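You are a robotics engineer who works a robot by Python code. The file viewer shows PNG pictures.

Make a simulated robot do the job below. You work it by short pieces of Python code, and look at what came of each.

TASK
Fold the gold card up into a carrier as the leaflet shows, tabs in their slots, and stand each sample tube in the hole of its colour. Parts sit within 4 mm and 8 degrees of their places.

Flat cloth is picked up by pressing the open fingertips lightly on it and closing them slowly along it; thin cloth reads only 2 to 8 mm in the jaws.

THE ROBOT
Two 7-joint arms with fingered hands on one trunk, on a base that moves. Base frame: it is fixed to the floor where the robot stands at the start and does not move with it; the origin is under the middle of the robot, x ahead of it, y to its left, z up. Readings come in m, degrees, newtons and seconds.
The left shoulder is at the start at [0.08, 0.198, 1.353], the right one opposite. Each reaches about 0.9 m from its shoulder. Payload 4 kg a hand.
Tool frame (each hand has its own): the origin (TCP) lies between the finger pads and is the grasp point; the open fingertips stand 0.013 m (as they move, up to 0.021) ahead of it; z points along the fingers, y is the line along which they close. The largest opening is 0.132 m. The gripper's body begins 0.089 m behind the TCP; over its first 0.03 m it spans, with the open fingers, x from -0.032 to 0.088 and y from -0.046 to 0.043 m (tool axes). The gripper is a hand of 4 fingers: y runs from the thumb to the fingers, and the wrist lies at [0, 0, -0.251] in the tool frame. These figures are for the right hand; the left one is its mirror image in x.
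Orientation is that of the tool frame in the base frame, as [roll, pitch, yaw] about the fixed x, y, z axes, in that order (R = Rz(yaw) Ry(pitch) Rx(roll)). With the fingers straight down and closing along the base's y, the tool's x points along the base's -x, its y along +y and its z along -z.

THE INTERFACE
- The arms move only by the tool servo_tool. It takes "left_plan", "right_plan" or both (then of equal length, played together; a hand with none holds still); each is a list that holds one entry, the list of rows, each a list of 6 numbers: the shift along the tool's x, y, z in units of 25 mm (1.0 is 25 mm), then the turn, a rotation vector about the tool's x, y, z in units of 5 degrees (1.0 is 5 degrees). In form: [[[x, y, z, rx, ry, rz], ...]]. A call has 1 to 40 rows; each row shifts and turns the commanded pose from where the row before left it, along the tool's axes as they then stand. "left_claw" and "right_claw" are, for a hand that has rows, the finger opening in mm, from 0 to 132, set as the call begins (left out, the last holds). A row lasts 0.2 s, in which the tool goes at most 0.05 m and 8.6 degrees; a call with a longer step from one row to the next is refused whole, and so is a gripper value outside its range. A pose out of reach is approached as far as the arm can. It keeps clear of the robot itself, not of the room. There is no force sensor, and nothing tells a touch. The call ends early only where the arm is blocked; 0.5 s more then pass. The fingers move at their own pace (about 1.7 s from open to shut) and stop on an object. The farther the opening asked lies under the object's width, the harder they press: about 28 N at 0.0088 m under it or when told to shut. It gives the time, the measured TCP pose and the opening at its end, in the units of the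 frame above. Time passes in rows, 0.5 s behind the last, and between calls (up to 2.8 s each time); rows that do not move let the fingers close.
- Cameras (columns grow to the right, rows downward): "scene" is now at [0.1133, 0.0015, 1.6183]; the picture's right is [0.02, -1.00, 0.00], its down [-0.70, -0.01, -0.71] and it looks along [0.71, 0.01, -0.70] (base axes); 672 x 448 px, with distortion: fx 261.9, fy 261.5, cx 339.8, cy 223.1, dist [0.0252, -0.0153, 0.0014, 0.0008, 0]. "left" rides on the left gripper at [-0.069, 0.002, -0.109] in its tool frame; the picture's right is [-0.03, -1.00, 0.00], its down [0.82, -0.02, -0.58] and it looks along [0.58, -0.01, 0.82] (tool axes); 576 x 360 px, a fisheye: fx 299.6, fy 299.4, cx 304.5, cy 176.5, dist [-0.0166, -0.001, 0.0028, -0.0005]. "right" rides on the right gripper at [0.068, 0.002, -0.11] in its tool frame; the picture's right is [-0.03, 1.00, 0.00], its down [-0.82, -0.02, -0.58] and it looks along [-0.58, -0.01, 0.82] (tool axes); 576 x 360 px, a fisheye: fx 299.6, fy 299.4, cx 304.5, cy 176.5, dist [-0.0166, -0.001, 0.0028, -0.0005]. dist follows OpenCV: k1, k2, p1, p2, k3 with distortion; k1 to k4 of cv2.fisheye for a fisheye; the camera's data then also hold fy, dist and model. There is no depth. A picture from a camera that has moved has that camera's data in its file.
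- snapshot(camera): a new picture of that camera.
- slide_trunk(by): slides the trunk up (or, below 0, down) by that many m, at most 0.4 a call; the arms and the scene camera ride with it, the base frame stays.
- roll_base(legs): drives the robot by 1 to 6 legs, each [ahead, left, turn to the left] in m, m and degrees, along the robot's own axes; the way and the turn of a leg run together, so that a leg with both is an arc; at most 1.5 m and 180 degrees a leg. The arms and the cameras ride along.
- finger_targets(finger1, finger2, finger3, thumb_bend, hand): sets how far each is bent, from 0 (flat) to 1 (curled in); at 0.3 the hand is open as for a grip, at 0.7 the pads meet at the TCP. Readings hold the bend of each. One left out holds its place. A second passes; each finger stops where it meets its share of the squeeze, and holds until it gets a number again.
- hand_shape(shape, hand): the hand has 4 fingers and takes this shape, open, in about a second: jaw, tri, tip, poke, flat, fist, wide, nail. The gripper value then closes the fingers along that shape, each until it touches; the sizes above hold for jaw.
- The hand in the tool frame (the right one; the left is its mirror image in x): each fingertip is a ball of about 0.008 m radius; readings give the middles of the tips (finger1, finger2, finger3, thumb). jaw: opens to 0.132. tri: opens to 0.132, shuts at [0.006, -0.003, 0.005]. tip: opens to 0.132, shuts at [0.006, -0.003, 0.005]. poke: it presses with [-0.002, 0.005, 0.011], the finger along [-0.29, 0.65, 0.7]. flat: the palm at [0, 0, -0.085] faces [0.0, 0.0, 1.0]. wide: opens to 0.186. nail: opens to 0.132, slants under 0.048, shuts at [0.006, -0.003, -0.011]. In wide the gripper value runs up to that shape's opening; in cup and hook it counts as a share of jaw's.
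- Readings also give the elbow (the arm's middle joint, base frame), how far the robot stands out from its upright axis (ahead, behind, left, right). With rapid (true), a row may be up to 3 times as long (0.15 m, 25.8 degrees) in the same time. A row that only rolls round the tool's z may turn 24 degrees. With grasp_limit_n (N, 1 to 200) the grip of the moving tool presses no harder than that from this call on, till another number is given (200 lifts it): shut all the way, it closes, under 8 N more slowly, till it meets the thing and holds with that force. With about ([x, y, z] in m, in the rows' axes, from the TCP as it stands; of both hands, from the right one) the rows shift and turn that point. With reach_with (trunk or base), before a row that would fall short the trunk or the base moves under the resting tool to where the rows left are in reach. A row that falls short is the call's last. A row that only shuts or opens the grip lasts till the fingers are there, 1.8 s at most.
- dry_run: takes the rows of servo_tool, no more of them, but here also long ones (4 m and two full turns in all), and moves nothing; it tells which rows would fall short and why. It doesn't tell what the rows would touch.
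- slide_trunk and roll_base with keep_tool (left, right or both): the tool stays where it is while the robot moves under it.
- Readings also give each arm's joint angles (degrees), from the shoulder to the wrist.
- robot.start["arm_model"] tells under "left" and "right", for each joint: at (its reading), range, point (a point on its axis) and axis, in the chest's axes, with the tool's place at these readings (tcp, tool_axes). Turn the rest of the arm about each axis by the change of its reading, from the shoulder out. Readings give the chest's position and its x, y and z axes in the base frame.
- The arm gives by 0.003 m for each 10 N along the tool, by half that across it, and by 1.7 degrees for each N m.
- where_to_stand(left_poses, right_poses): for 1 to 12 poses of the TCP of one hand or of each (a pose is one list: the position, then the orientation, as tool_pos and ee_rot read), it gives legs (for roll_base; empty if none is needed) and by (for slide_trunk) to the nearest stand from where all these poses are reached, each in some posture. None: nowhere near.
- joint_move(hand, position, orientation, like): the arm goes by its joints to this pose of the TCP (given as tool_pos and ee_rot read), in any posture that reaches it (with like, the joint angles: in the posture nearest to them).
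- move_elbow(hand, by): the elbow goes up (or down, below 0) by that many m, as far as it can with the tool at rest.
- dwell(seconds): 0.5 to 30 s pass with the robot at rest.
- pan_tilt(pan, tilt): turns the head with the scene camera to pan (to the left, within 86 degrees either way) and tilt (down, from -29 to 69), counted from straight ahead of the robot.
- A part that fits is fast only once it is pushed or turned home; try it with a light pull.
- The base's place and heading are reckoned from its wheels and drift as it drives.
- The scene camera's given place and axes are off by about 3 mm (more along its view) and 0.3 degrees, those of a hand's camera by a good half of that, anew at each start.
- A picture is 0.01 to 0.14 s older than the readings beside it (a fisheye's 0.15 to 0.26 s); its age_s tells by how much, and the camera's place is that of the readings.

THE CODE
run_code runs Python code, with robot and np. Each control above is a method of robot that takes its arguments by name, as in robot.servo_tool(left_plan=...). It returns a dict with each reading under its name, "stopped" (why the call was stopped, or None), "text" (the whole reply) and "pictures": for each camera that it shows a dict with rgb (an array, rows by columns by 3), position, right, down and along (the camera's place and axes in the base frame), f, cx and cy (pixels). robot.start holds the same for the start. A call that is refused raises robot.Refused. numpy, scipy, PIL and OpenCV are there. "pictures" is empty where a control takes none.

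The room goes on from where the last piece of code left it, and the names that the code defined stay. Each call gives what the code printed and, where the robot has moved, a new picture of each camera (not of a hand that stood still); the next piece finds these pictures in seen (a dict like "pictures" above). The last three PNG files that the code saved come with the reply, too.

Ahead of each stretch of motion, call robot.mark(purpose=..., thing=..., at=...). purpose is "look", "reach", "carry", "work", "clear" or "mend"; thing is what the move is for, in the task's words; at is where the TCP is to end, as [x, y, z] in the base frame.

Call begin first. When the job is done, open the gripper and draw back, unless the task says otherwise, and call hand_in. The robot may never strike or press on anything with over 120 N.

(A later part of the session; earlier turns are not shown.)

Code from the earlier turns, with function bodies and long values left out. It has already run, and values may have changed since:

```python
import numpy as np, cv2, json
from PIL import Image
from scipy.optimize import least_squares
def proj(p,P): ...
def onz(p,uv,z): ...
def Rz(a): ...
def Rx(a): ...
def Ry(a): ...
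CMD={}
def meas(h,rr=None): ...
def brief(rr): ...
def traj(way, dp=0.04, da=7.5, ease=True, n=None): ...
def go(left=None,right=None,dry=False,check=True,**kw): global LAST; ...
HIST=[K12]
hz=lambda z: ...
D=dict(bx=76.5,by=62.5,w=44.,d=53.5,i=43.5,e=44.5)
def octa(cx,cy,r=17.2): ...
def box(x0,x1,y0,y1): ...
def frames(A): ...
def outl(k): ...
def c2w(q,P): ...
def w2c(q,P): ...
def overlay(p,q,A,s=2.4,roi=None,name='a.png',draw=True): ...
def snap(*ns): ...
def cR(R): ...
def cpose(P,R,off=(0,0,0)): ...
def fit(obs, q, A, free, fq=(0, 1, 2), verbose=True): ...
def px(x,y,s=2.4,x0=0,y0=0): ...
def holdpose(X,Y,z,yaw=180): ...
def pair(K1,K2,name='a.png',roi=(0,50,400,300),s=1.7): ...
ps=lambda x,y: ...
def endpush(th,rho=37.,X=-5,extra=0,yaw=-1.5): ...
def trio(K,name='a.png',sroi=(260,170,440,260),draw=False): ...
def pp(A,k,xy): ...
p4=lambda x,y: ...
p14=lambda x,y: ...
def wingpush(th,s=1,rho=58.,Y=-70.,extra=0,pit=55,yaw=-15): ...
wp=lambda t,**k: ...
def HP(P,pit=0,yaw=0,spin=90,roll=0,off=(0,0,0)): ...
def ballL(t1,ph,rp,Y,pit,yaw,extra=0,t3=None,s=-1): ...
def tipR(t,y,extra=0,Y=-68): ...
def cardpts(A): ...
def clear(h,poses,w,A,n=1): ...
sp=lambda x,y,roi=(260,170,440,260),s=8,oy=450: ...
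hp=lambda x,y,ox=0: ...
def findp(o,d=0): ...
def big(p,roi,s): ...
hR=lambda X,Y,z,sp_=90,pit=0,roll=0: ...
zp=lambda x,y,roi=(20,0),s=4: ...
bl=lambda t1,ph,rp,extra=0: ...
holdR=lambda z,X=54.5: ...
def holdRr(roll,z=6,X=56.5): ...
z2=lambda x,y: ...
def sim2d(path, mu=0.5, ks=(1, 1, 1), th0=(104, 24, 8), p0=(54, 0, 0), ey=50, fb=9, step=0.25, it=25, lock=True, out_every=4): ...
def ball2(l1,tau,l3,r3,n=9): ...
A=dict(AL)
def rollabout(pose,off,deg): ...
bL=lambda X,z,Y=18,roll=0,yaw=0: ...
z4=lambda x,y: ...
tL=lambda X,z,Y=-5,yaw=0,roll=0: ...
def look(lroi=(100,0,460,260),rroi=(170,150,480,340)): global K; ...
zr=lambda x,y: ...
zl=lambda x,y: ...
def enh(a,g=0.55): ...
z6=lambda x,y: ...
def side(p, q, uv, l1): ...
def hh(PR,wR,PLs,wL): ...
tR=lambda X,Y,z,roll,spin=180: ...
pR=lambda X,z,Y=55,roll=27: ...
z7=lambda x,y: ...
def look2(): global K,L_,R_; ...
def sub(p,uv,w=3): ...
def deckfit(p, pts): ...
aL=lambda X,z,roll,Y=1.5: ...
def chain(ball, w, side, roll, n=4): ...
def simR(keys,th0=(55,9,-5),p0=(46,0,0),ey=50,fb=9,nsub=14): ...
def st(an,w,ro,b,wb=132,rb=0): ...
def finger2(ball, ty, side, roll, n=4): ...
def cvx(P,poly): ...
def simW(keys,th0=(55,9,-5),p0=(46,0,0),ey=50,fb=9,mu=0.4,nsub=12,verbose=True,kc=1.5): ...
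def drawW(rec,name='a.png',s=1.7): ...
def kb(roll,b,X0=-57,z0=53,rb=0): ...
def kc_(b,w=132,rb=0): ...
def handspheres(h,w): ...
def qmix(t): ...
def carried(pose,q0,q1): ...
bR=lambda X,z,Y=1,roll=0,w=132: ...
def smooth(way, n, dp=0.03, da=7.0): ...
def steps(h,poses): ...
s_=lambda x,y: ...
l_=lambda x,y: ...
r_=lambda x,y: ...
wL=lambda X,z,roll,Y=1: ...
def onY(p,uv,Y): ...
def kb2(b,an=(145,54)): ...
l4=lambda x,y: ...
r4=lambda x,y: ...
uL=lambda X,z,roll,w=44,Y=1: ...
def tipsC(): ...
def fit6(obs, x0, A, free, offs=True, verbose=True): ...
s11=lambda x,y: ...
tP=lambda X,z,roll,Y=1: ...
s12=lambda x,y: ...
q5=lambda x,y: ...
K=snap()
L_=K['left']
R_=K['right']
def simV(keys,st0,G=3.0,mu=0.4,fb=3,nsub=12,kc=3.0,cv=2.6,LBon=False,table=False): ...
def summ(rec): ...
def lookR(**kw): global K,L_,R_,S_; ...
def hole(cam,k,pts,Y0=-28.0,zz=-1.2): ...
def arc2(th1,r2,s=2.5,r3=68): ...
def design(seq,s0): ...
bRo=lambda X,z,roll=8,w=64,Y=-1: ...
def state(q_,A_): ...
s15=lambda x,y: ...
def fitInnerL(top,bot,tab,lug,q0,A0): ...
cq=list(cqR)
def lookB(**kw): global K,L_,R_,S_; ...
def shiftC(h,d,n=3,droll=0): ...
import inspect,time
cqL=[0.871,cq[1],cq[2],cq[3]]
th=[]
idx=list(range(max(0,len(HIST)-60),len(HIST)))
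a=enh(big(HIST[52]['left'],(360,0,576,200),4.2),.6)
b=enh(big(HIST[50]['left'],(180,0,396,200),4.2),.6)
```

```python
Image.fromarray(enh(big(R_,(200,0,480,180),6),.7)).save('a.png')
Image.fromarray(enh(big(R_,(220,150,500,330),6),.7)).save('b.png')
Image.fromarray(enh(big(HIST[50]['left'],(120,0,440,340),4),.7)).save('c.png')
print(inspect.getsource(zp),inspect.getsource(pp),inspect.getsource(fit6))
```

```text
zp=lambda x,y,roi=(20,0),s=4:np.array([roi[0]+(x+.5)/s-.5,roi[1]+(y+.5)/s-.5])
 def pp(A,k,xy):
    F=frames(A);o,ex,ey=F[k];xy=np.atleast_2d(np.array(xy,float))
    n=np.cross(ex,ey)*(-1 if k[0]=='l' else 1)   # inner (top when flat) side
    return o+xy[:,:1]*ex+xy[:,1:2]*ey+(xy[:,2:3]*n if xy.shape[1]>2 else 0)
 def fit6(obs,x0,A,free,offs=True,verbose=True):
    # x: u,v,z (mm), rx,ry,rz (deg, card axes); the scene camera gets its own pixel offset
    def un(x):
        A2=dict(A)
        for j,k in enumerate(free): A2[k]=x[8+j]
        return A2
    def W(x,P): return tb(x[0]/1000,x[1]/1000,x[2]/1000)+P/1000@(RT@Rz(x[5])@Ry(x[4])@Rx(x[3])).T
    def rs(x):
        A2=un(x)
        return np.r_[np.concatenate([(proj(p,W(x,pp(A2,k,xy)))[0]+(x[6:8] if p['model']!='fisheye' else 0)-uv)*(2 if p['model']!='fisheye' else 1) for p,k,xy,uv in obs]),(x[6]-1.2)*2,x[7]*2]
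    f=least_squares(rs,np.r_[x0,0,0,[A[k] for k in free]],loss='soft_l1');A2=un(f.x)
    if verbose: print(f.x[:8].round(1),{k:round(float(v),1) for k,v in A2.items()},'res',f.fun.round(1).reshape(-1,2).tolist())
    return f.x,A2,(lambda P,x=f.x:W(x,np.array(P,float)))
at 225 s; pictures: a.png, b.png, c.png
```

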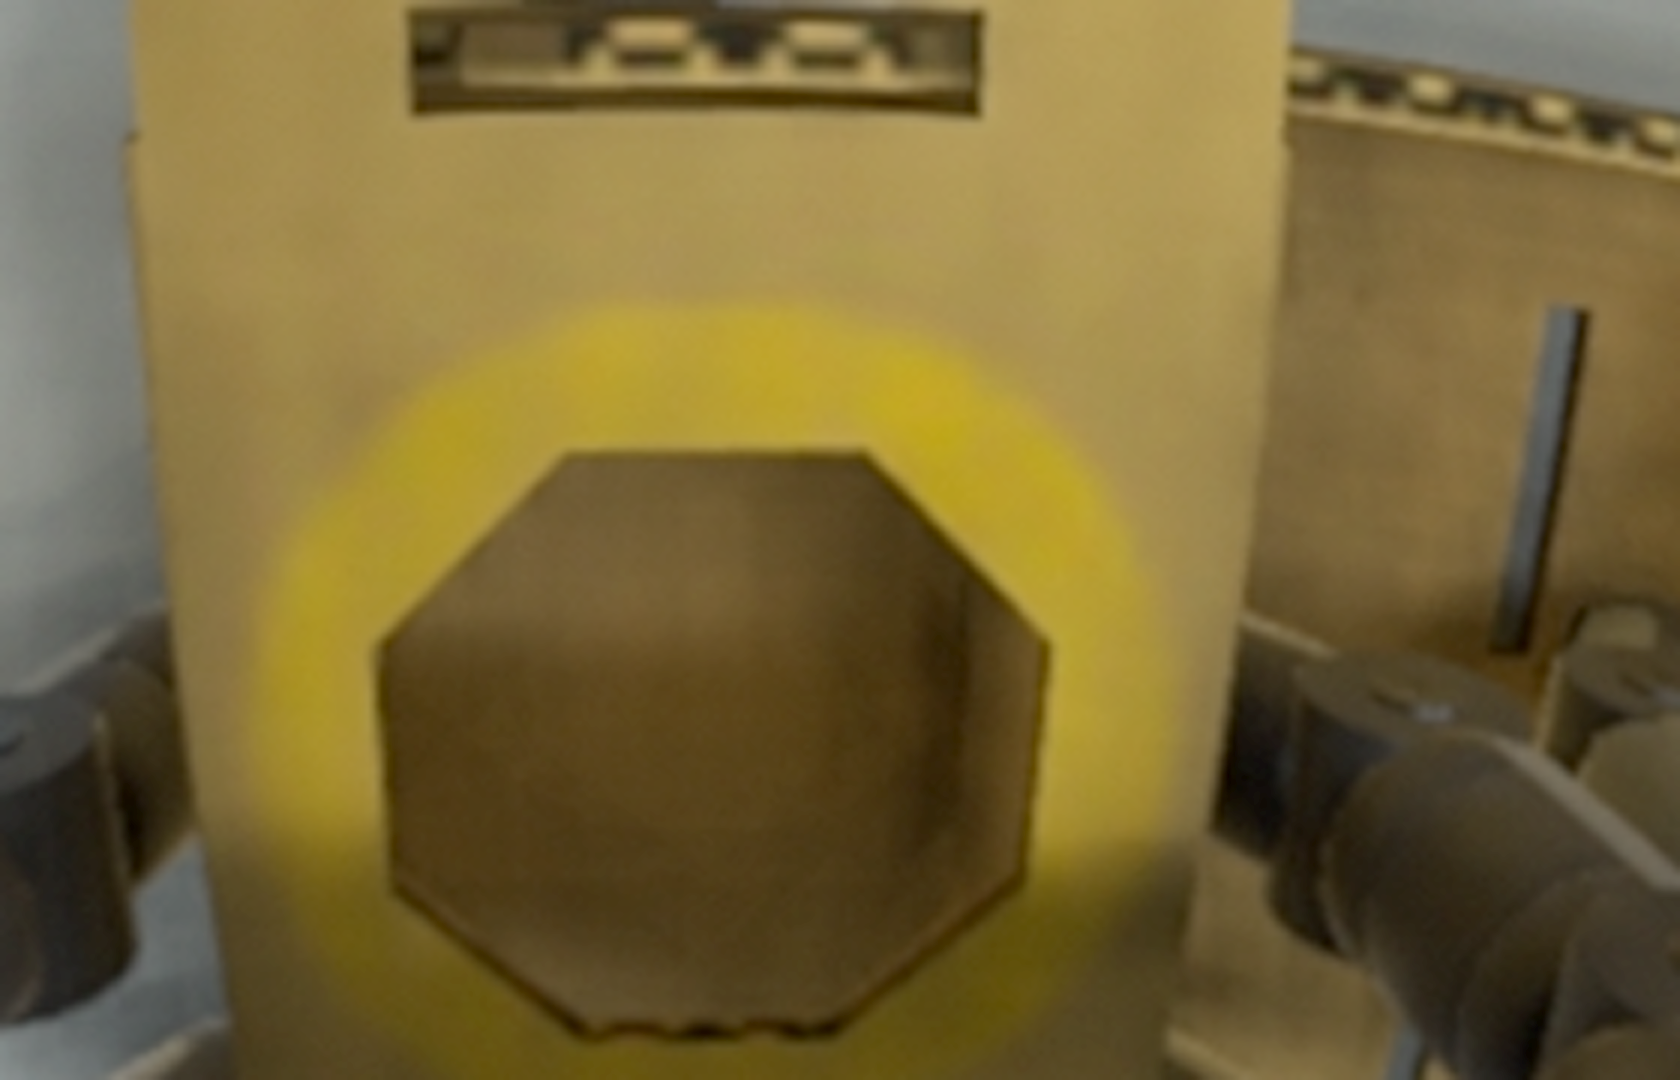

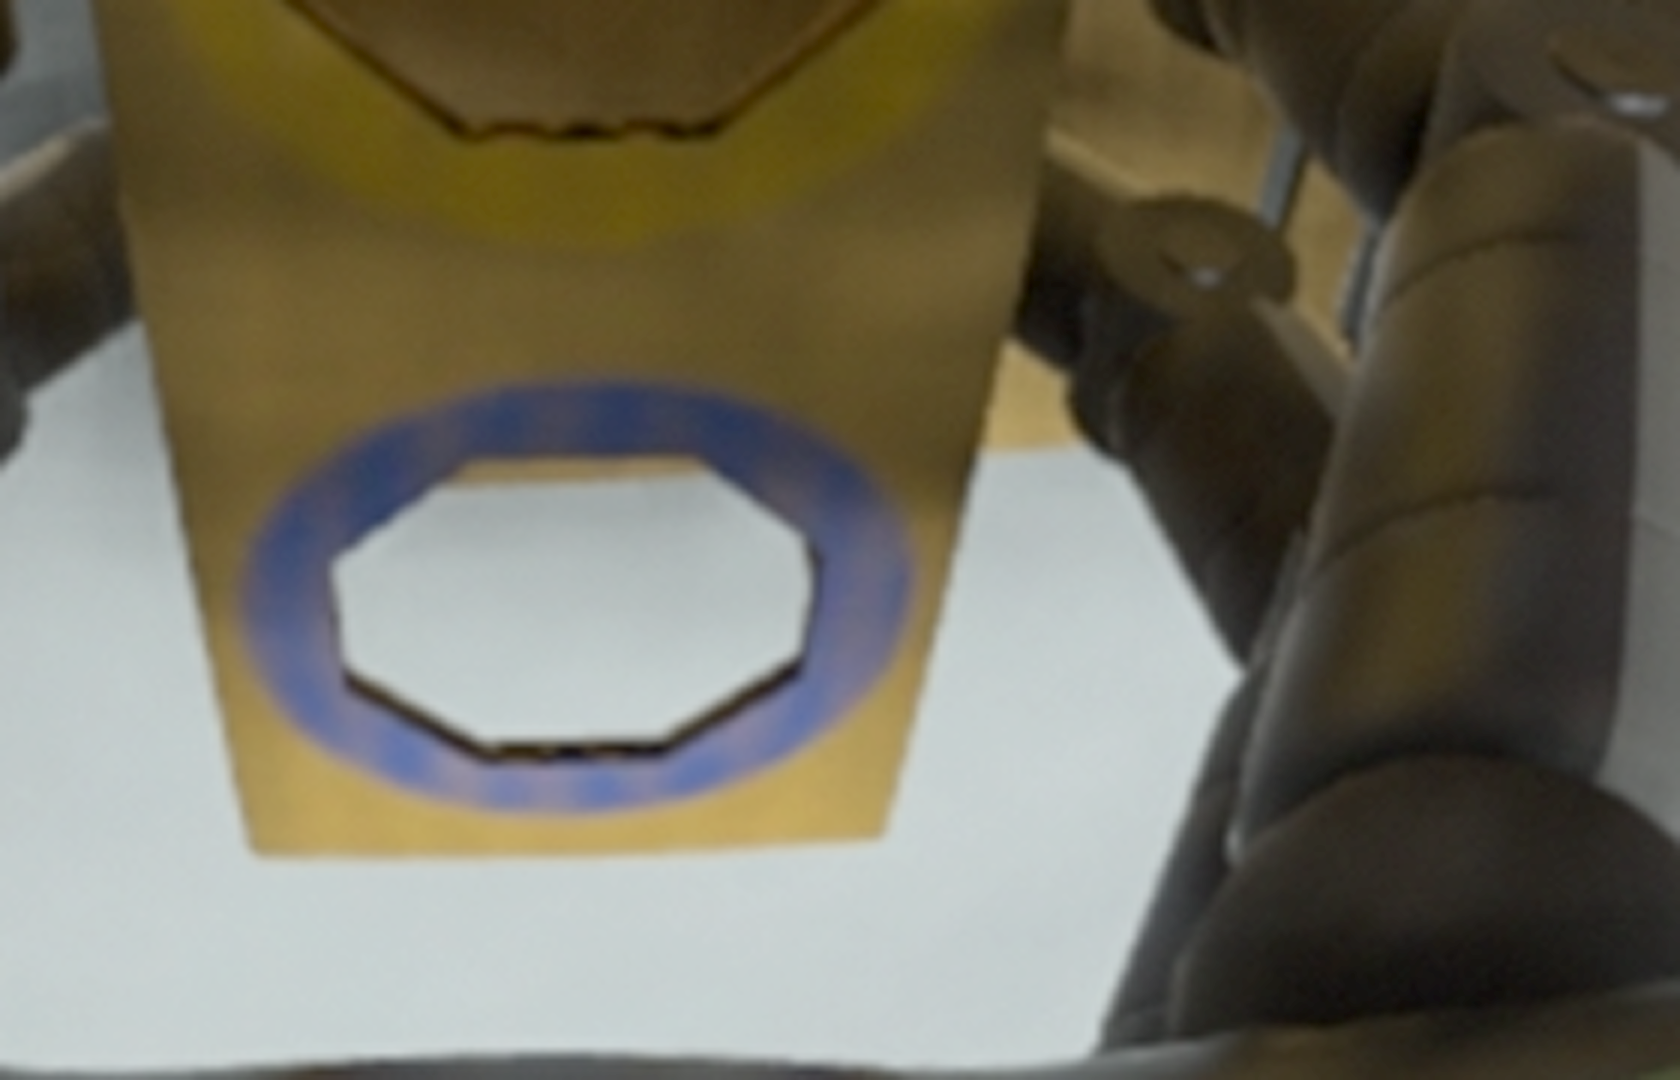

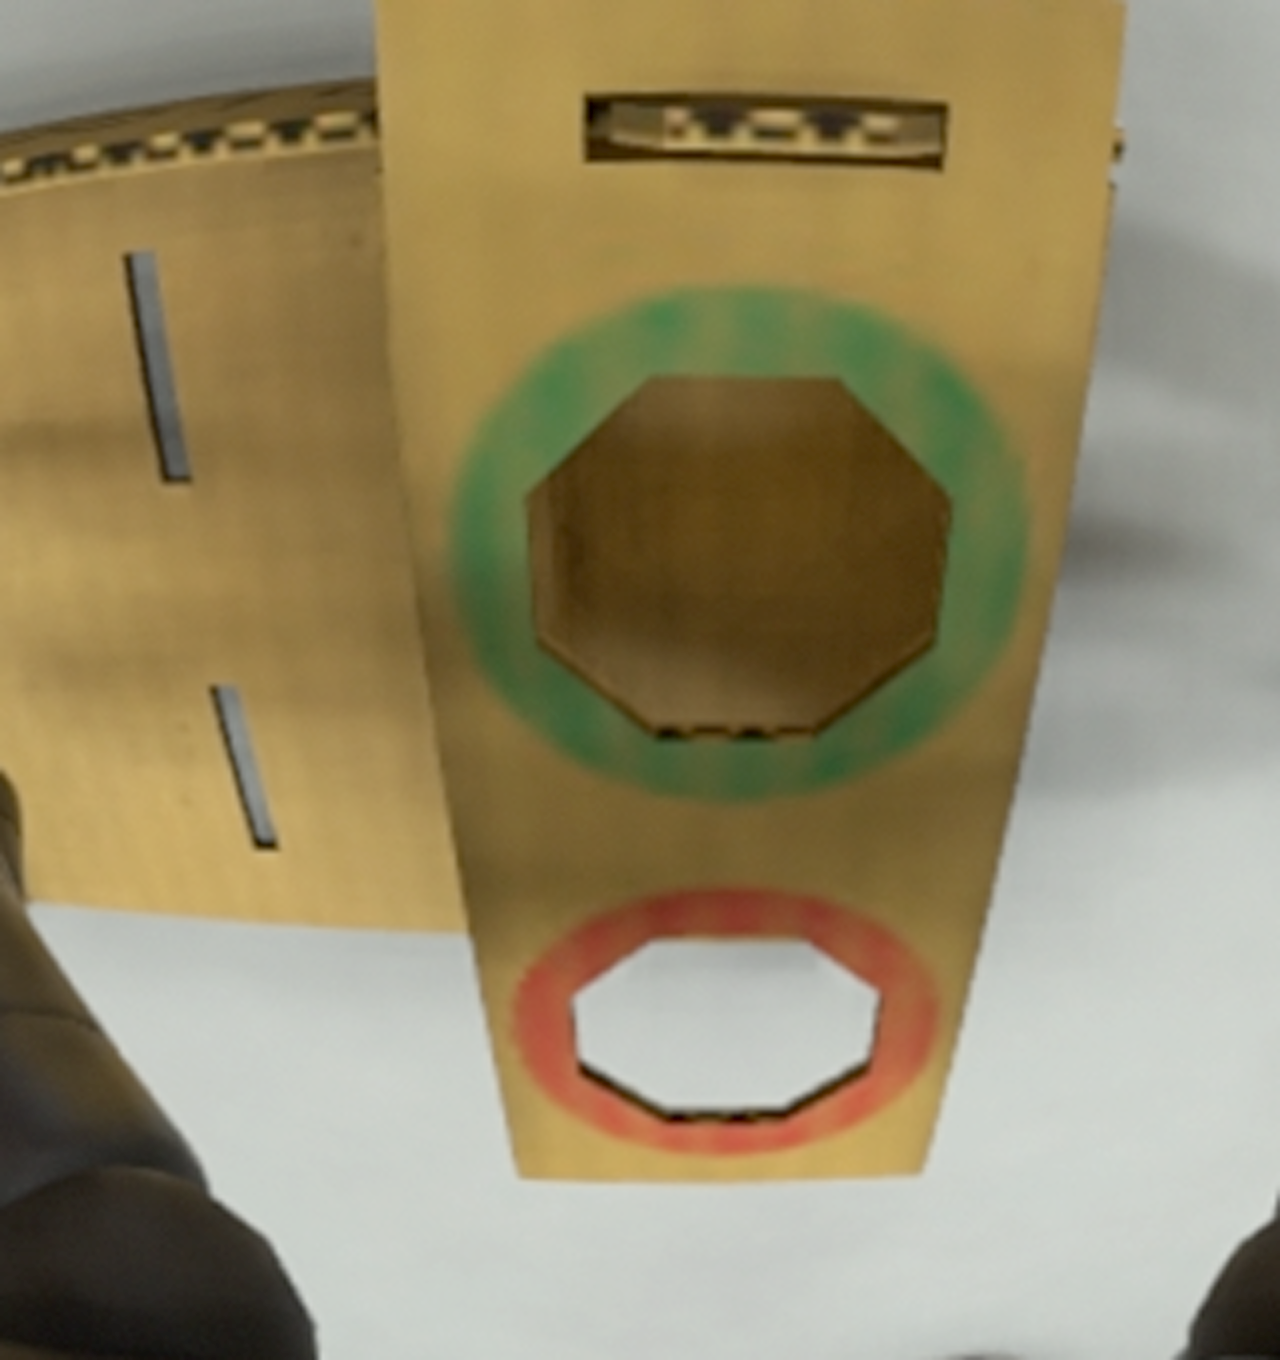

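```python
za=lambda x,y:zp(x,y,(200,0),6);zb=lambda x,y:zp(x,y,(220,150),6);zc=lambda x,y:zp(x,y,(120,0),4)
# model coordinates: a = from the outer edge inward, Y
def octv(Y0,r=17.2):
    s=r*np.tan(np.pi/8);return {'fo':(-s,Y0-r),'fi':(s,Y0-r),'if':(r,Y0-s),'ib':(r,Y0+s),'bi':(s,Y0+r),'bo':(-s,Y0+r),'ob':(-r,Y0+s),'of':(-r,Y0-s)}
def deckfit(cam,sgn,front,back,slot=None,corn=None,verbose=True):
    M=[];U=[]
    for Y0,d in((-29.5,front),(29.5,back)):
        V=octv(Y0)
        for k,uv in d.items(): M.append(V[k]);U.append(uv)
    M=np.array(M);U=np.array(U)
    def P(x,M=M):
        Q=np.c_[-sgn*M[:,0],M[:,1],0*M[:,0]]
        return x[:3]+Q@(Rz(x[5])@Ry(sgn*x[4])@Rx(x[3])).T
    f=least_squares(lambda x:(proj(cam,c2w(cq,P(x)))-U).ravel(),[sgn*50,0,46,0,0,0])
    x=f.x
    if verbose: print('centre',x[:3].round(1),'rx %.1f  inner edge up %.1f  yaw %.1f'%tuple(x[3:]),'rms',np.sqrt((f.fun**2).mean()).round(2))
    return x
fr={'fo':za(566,451),'fi':za(866,451),'if':za(1052,647),'ib':za(1027,883),'bi':za(840,1038),'bo':za(580,1040),'ob':za(390,890),'of':za(377,652)}
bk={'fo':zb(468,460),'fi':zb(704,456),'if':zb(823,545),'ib':zb(803,675),'bi':zb(668,758),'bo':zb(480,764),'ob':zb(344,686),'of':zb(329,566)}
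deckfit(R_,1,fr,bk)
fl={'fi':zc(654,376),'fo':zc(838,379),'of':zc(952,506),'ob':zc(938,643),'bo':zc(818,738),'bi':zc(655,739),'ib':zc(535,639),'if':zc(527,500)}
bl={'fi':zc(651,937),'fo':zc(808,939),'of':zc(883,993),'ob':zc(871,1073),'bo':zc(786,1121),'bi':zc(666,1121),'ib':zc(579,1073),'if':zc(571,995)}
deckfit(HIST[50]['left'],-1,fl,bl)
# slots on the base, same pictures
for cam,pts in((R_,[za(1550,308),za(1591,310),za(1528,654),za(1490,654)]),(HIST[50]['left'],[zc(123,254),zc(154,251),zc(191,483),zc(163,484),zc(210,686),zc(236,685),zc(279,850),zc(254,851)])):
    print([w2c(cq,onz(cam,p,cq[3]+0.0012)).round(1).tolist() for p in pts])
```

```text
centre [50.9  1.1 47.7] rx 0.2  inner edge up 2.3  yaw -0.7 rms 0.64
centre [-35.3   3.4  48. ] rx 0.6  inner edge up 0.9  yaw -2.9 rms 0.97
[[[-22.6, -46.8, 1.2]], [[-26.7, -47.1, 1.2]], [[-26.2, -15.8, 1.2]], [[-22.2, -15.6, 1.2]]]
[[[36.7, -49.0, 1.2]], [[32.3, -48.6, 1.2]], [[34.2, -17.3, 1.2]], [[38.4, -17.6, 1.2]], [[40.1, 14.5, 1.2]], [[35.8, 14.5, 1.2]], [[37.7, 46.2, 1.2]], [[42.2, 46.4, 1.2]]]
at 225 s; pictures: none, as the robot has not moved
```

```python
robot.mark(purpose='work',thing='right inner wall: tabs down into the base slots',at=c2w(cq,w2c(cq,CMD['right'][0])+np.array([-1.2,0,-4]))[0].round(3).tolist())
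rr=robot.finger_targets(finger3=0.535,thumb_bend=0.535,hand='right');LAST=rr;brief(rr);tipsC()
K0=snap('left','right')
go(right=shiftC('right',(-1.2,0,-3.8),n=6))
lookB()
Image.fromarray(np.hstack([enh(big(k,(20,10,150,125),5),.5) for k in (HIST[71]['left'],K0['left'],L_)])).save('c.png')
```

```text
t 226.8 stopped None
  left pos [ 1.232  -0.5262  0.7974] err mm [-0.7  1.2  5.9] deg [-0.8 -1.3  0. ] w 0.0407 q [-17.5, 7.0, 30.2, 70.1, 129.1, 136.6, 58.7]
  right pos [ 1.3423 -0.5773  0.8013] err mm [ 0.2  0.7 -0.6] deg [0.5 0.6 0.5] w 0.0581 q [-15.3, 1.8, 42.3, 60.8, 135.9, 131.2, 55.5]
left [[-34.4, -16.3, 8.7], [-40.1, 20.2, 10.6], [-91.1, 20.4, 10.8], [-89.8, -17.0, 10.4]]
right [[16.8, -19.5, 16.4], [17.1, 18.0, 15.8], [87.8, 17.6, 11.1], [90.2, -18.0, 11.4]]
t 228.3 stopped None
  left pos [ 1.232  -0.5262  0.7975] err mm [-0.7  1.2  6. ] deg [-0.8 -1.4  0. ] w 0.0409 q [-17.4, 7.1, 30.1, 70.1, 129.3, 136.5, 58.7]
  right pos [ 1.3418 -0.5763  0.8003] err mm [0.8 1.3 2.2] deg [0.5 0.9 0.7] w 0.0581 q [-15.2, 2.0, 41.8, 60.9, 136.7, 130.6, 55.8]
NOTE ["right joints allow a turn about the tool's z of: [120.0, -240.0]"]
left [[-34.4, -16.3, 8.8], [-40.1, 20.2, 10.7], [-91.1, 20.4, 10.9], [-89.8, -17.0, 10.4]]
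right [[16.0, -18.9, 15.6], [16.1, 18.6, 15.0], [86.0, 18.9, 10.4], [89.4, -17.2, 10.2]]
at 228 s; pictures: scene, a.png, b.png, c.png
```

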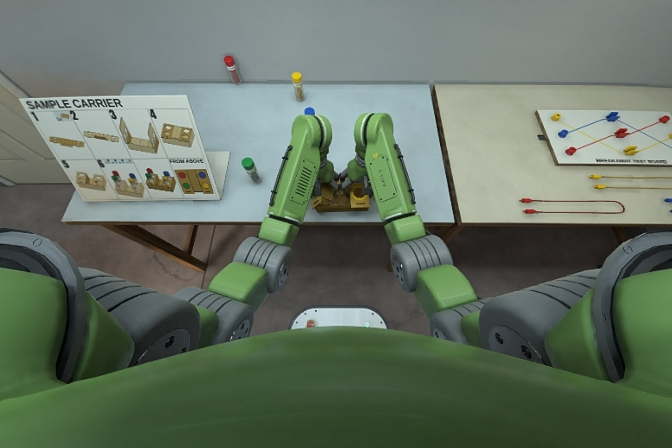

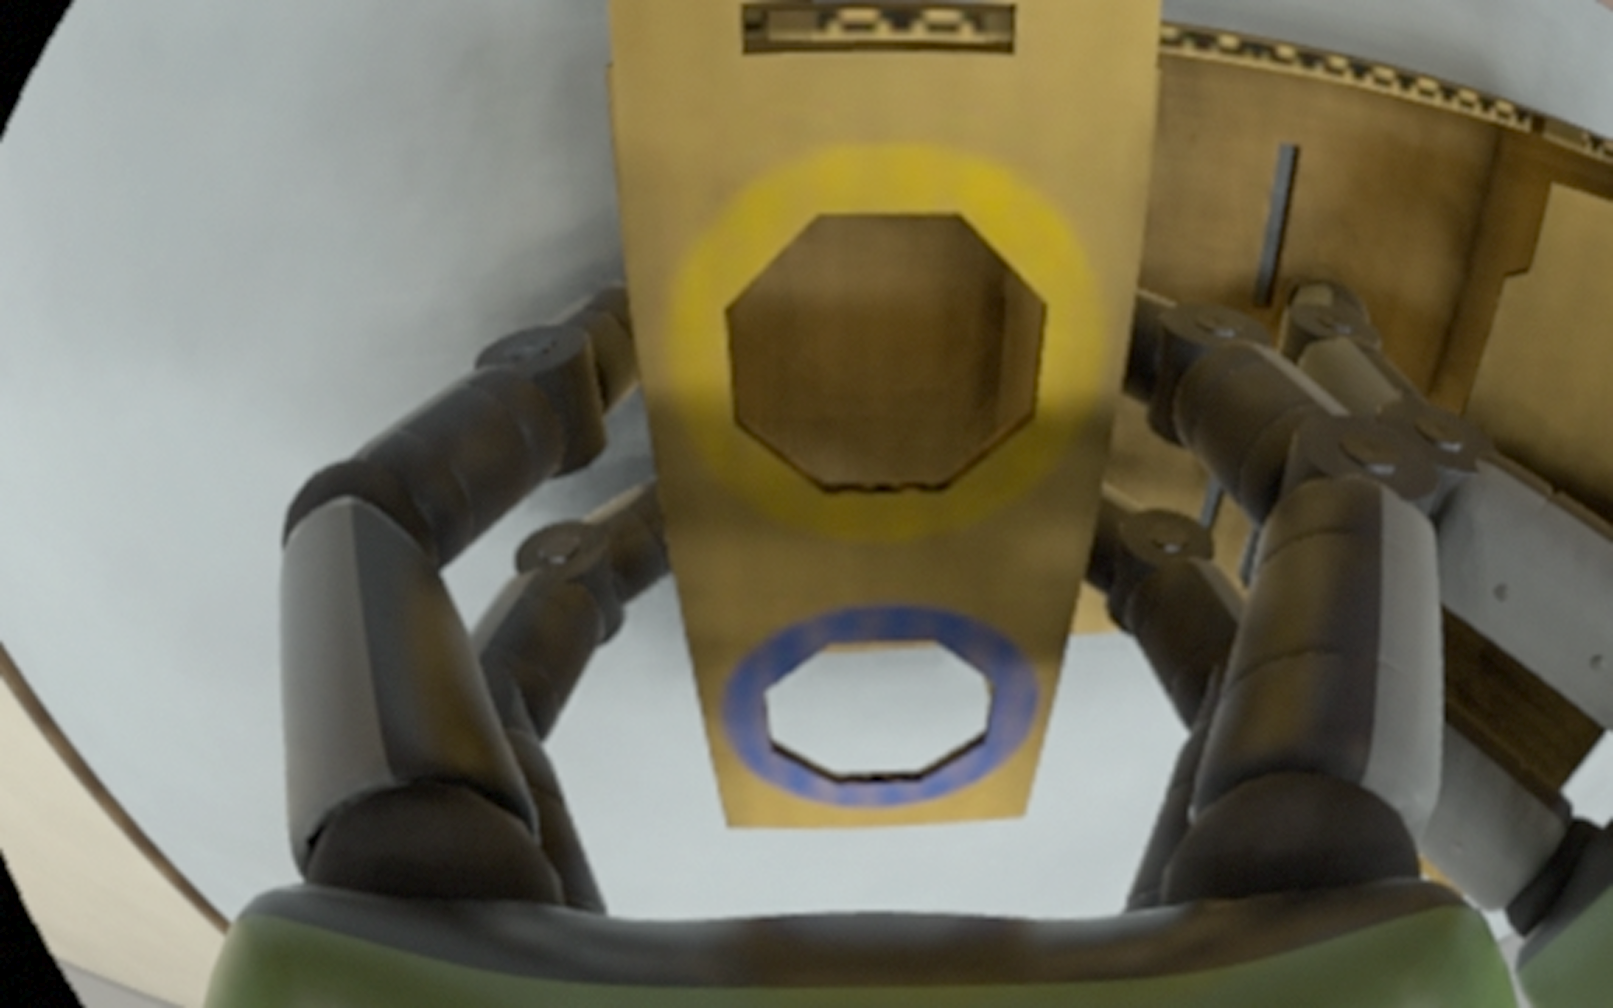

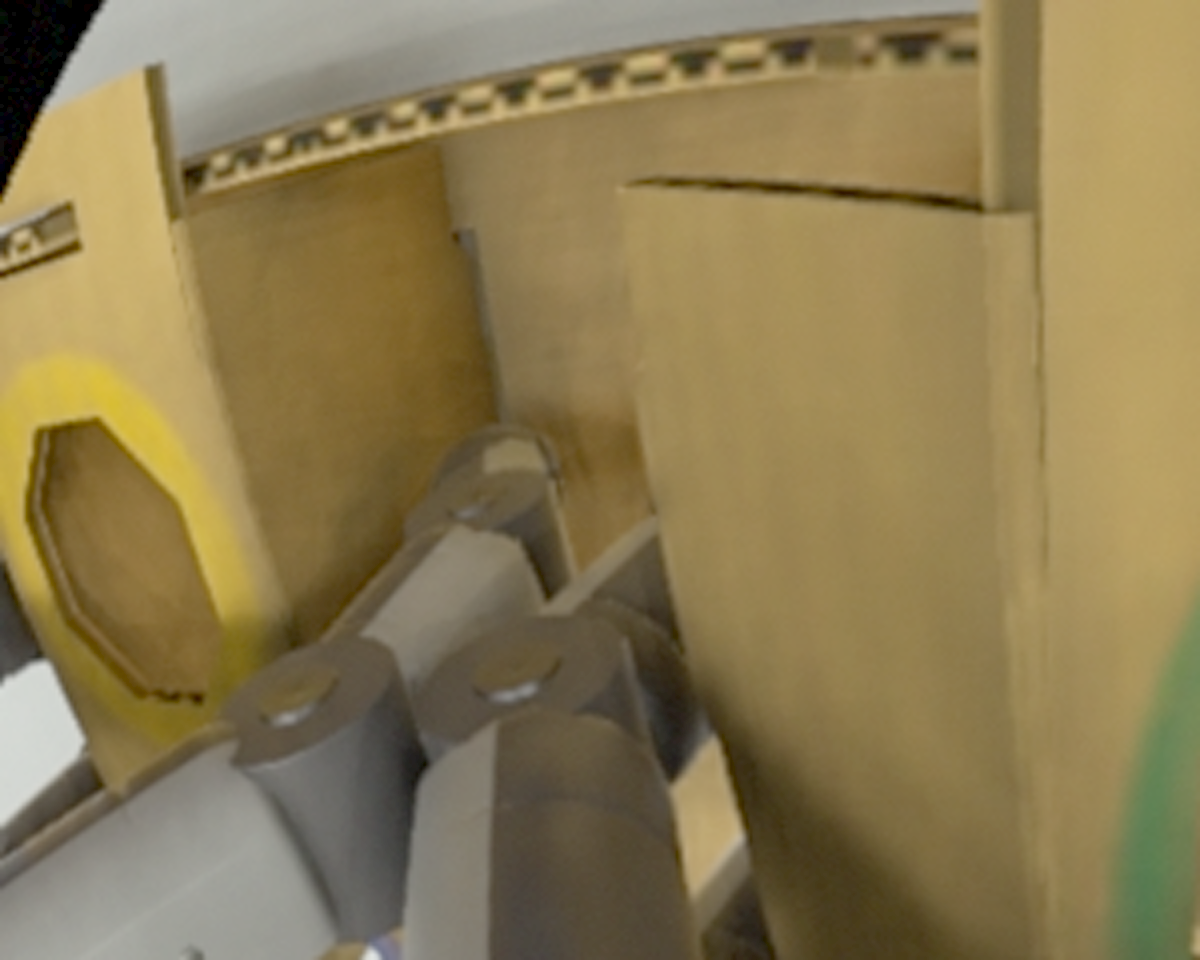

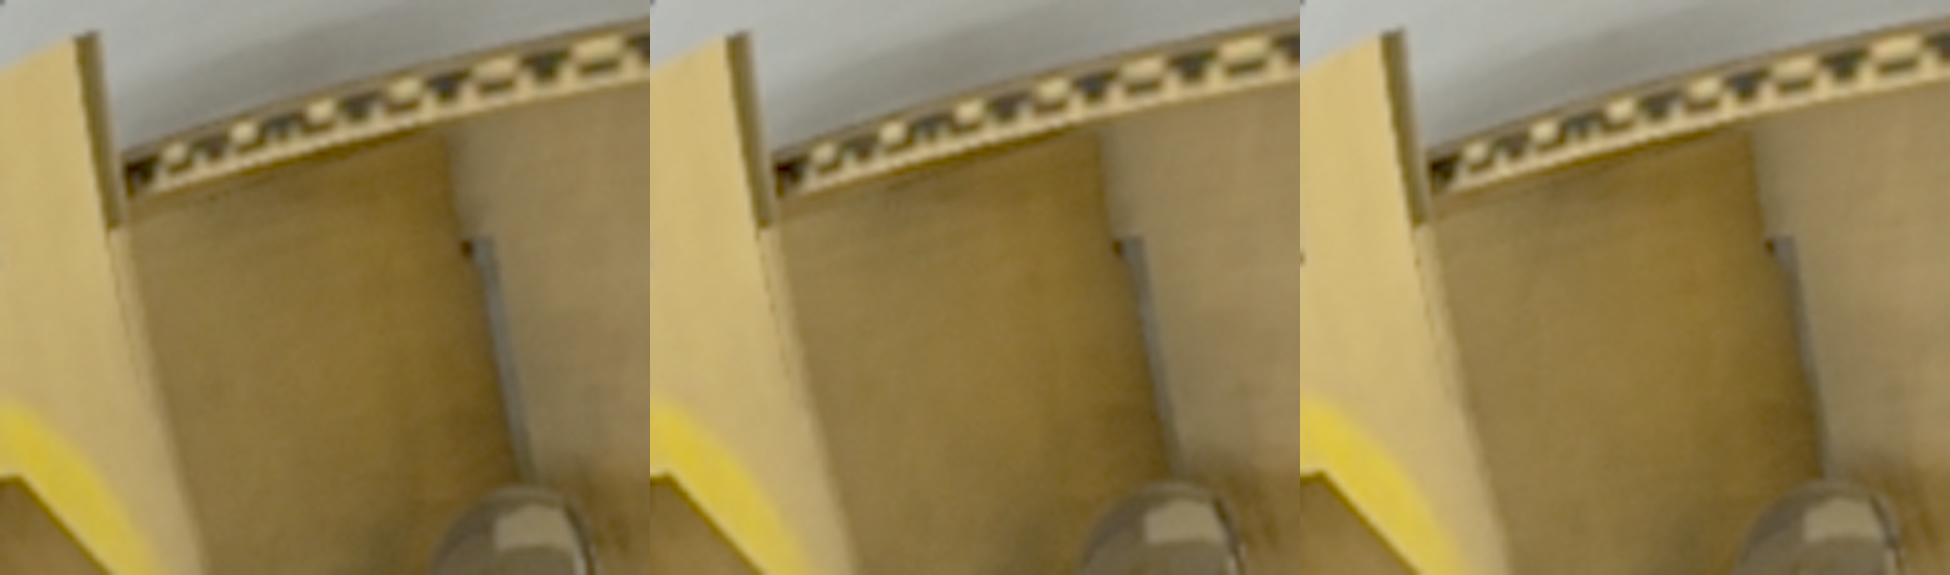

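```python
T,R=CMD['right']
P=[rollabout((T,R),(0,-0.035,0.005),-2.8*t) for t in np.linspace(0,1,5)[1:]]
for T2,R2 in [(T,R),P[-1]]: print(w2c(cq,T2+np.array(LAST['right_fingertips'])@R2.T).round(1).tolist())
K0=K
go(right=P)
lookB()
Image.fromarray(np.hstack([enh(big(k,(20,10,150,125),5),.5) for k in (HIST[71]['left'],K0['left'],L_)])).save('c.png')
```

```text
[[15.6, -19.9, 12.8], [16.2, 17.6, 12.1], [86.1, 17.0, 8.7], [89.1, -19.1, 8.7]]
[[15.5, -19.9, 9.3], [16.1, 17.6, 8.6], [86.1, 17.0, 8.7], [89.1, -19.1, 8.8]]
t 229.6 stopped None
  left pos [ 1.232  -0.5261  0.7979] err mm [-0.7  1.3  6.4] deg [-0.9 -1.9  0. ] w 0.0436 q [-17.1, 7.0, 30.1, 70.3, 129.8, 136.4, 58.5]
  right pos [ 1.3433 -0.5771  0.7996] err mm [2.6 0.3 3.2] deg [1.  2.  0.8] w 0.0585 q [-16.0, 2.2, 42.0, 60.4, 134.8, 130.8, 55.9]
NOTE ["right joints allow a turn about the tool's z of: [120.0, -240.0]"]
left [[-34.4, -16.2, 9.4], [-49.4, 20.1, 9.7], [-91.8, 20.8, 8.0], [-93.6, -14.9, 8.1]]
right [[17.2, -18.5, 13.2], [16.9, 18.6, 13.4], [87.9, 18.8, 10.6], [91.3, -17.3, 10.5]]
at 230 s; pictures: scene, a.png, b.png, c.png
```

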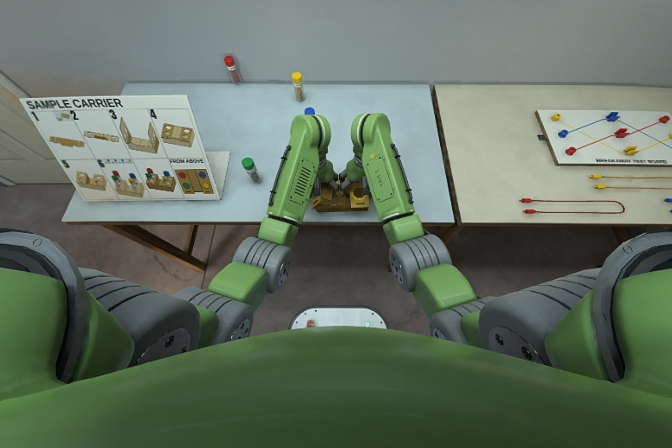

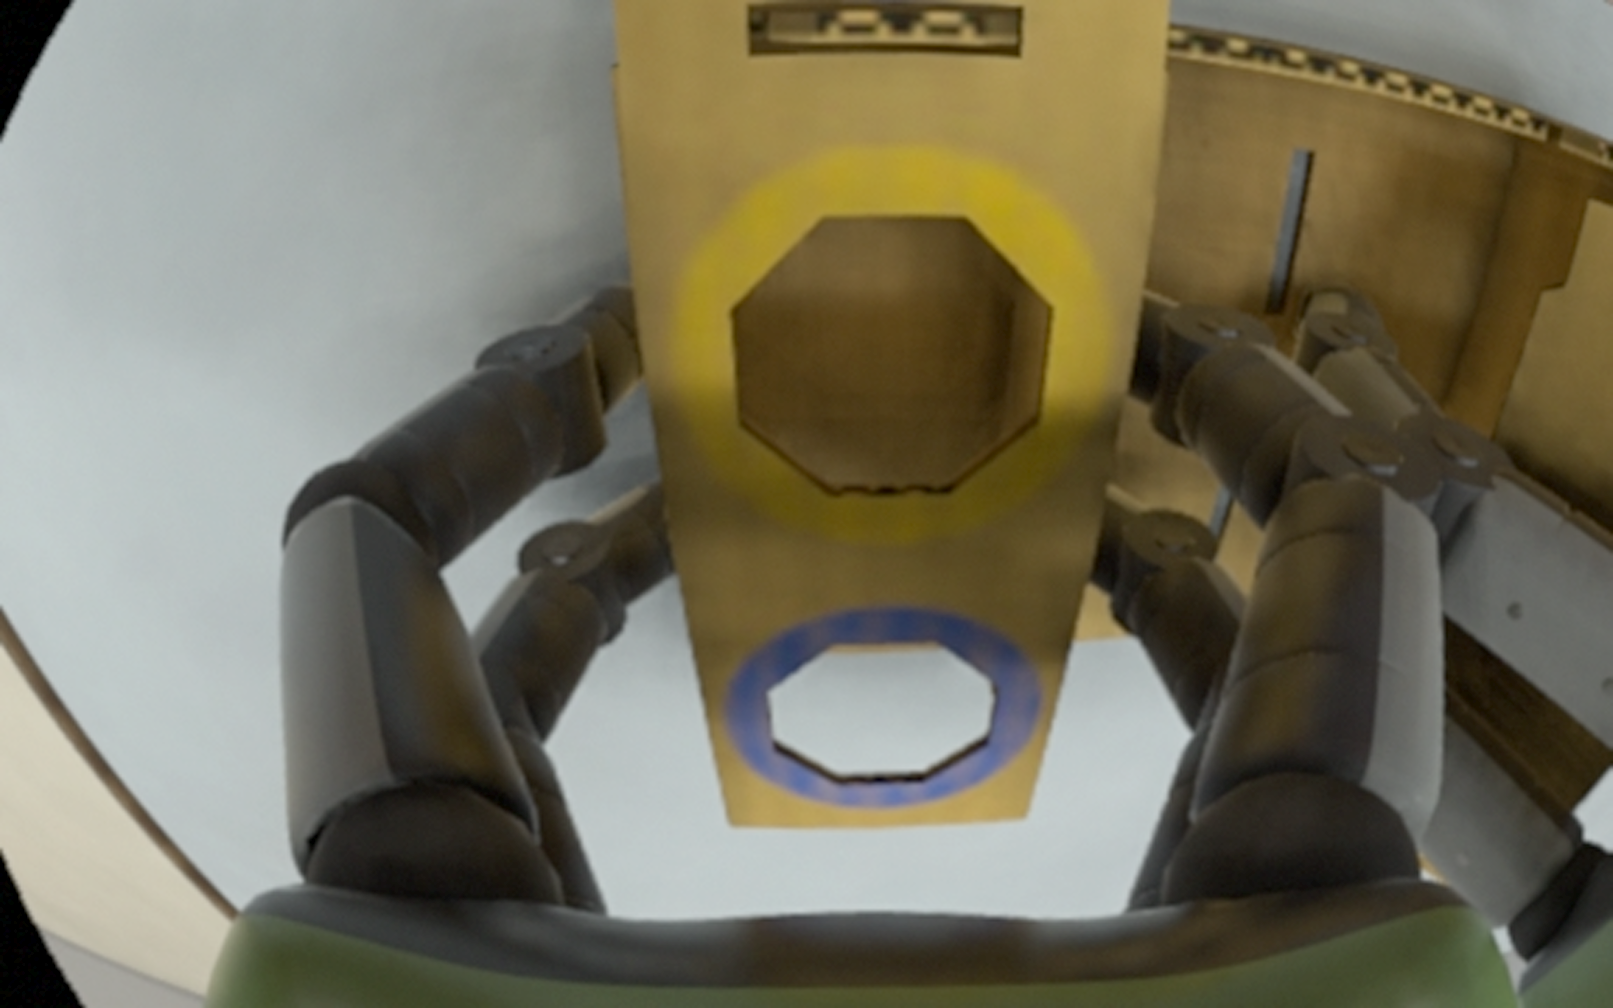

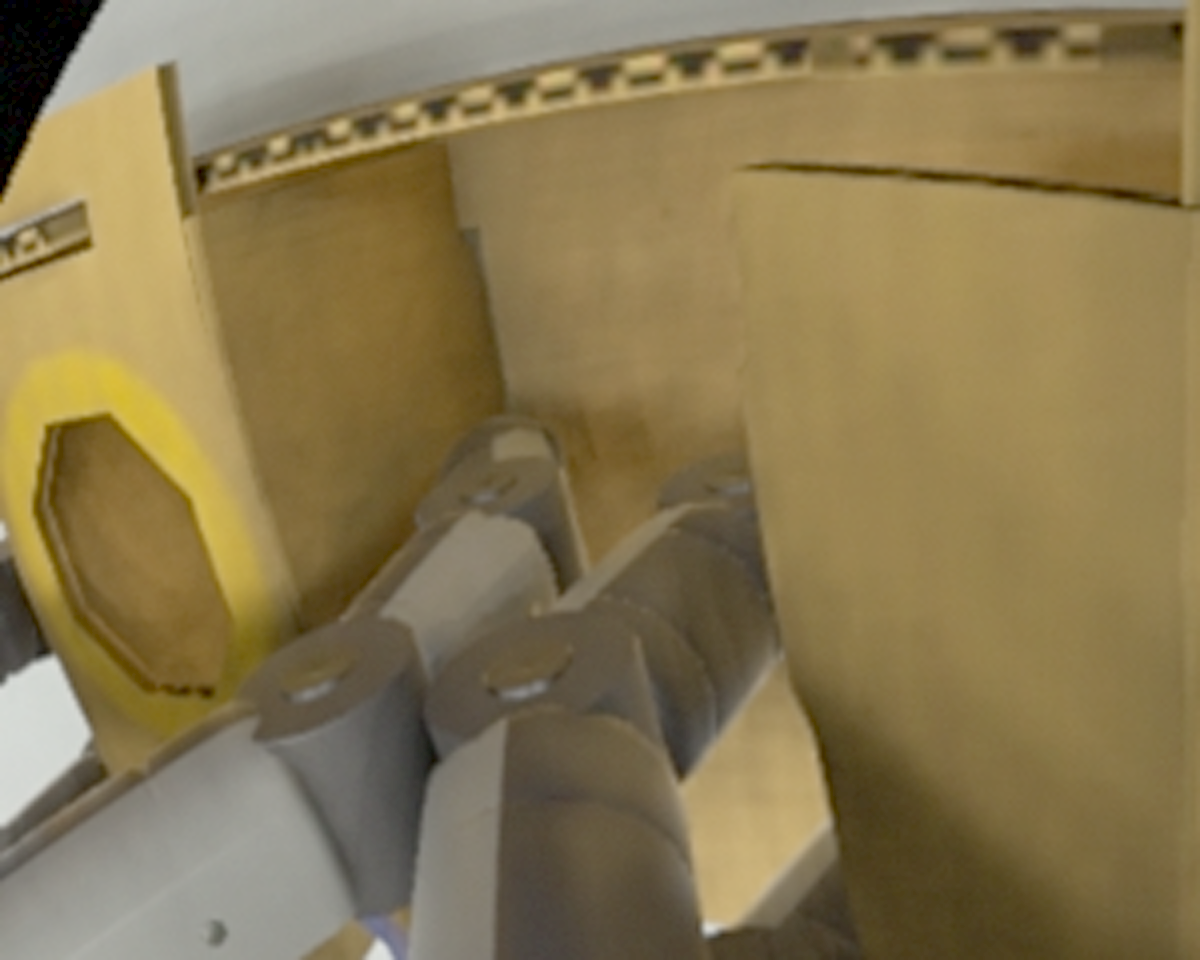

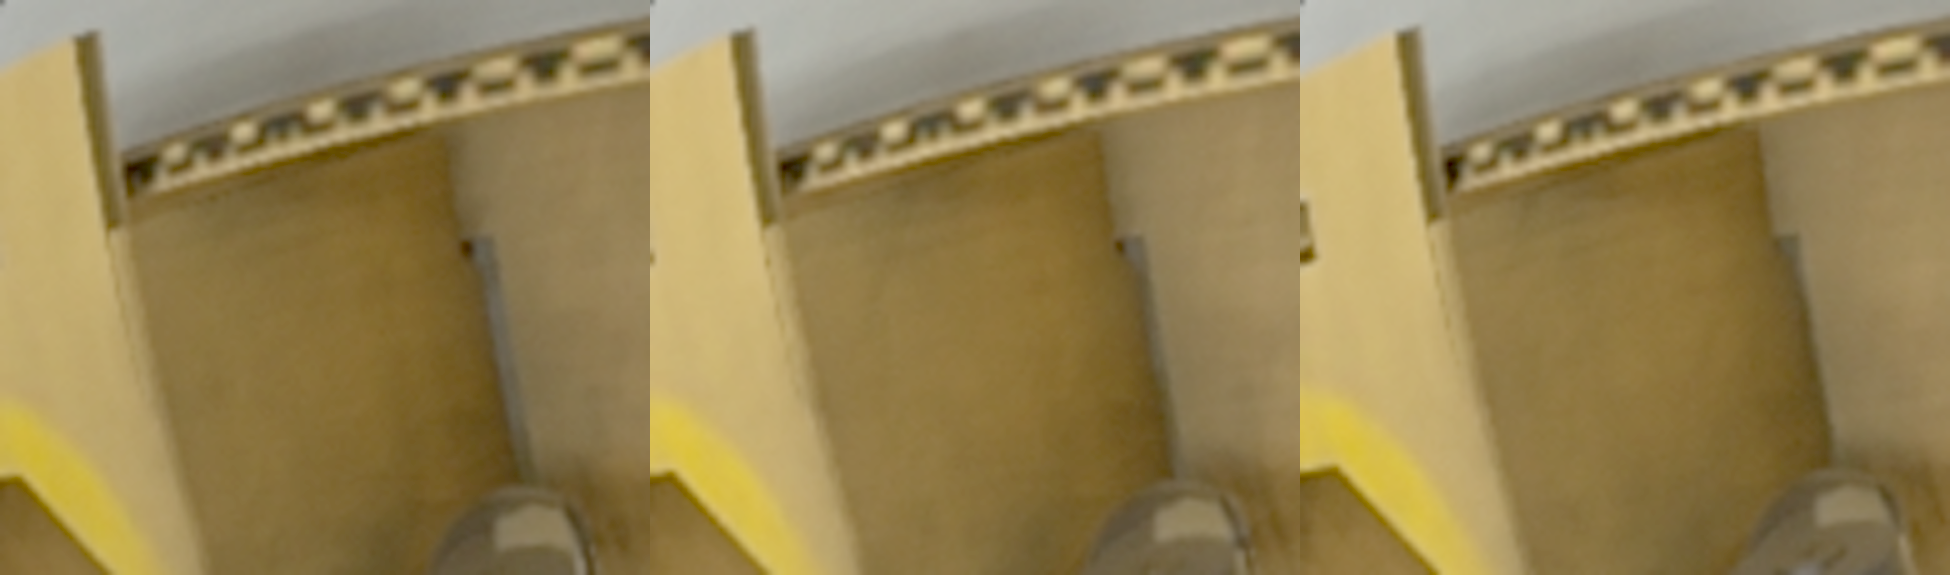

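```python
robot.mark(purpose='clear',thing='right inner wall',at=meas('right')[0].round(3).tolist())
T,R=meas('right');Tc,Rc=CMD['right']
P=traj([(Tc,Rc),(T,R)],n=2,ease=False)
go(right=P)
rr=robot.finger_targets(finger1=0.50,finger2=0.50,finger3=0.50,thumb_bend=0.50,hand='right');LAST=rr;brief(rr)
K0=K
lookB()
Image.fromarray(np.hstack([enh(big(k,(20,10,150,125),5),.5) for k in (HIST[71]['left'],K0['left'],L_)])).save('c.png')
```

```text
t 230.8 stopped None
  left pos [ 1.2308 -0.526   0.7973] err mm [-1.9  1.4  5.8] deg [-0.9 -1.9 -0.1] w 0.0416 q [-17.1, 7.0, 30.1, 70.2, 129.6, 136.5, 58.5]
  right pos [ 1.3432 -0.5766  0.7981] err mm [-0.1  0.5 -1.5] deg [0.6 0.7 0.1] w 0.0583 q [-15.5, 1.9, 41.8, 61.0, 136.0, 130.3, 55.7]
NOTE ["right joints allow a turn about the tool's z of: [120.0, -240.0]"]
t 231.6 stopped None
  left pos [ 1.2309 -0.5261  0.7972] err mm [-1.8  1.3  5.7] deg [-0.9 -1.8  0. ] w 0.0416 q [-17.1, 6.9, 30.2, 70.3, 129.6, 136.5, 58.5]
  right pos [ 1.3435 -0.5767  0.7985] err mm [ 0.2  0.4 -1.1] deg [0.6 0.5 0.1] w 0.0646 q [-15.5, 1.9, 41.8, 61.0, 135.8, 130.3, 55.7]
left [[-34.1, -16.0, 8.0], [-42.8, 20.3, 12.3], [-91.1, 20.2, 9.7], [-91.2, -19.0, 13.7]]
right [[15.7, -17.3, 12.7], [14.8, 18.8, 11.8], [94.7, 20.4, 9.1], [93.3, -16.1, 8.8]]
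at 232 s; pictures: scene, right, a.png, b.png, c.png
```

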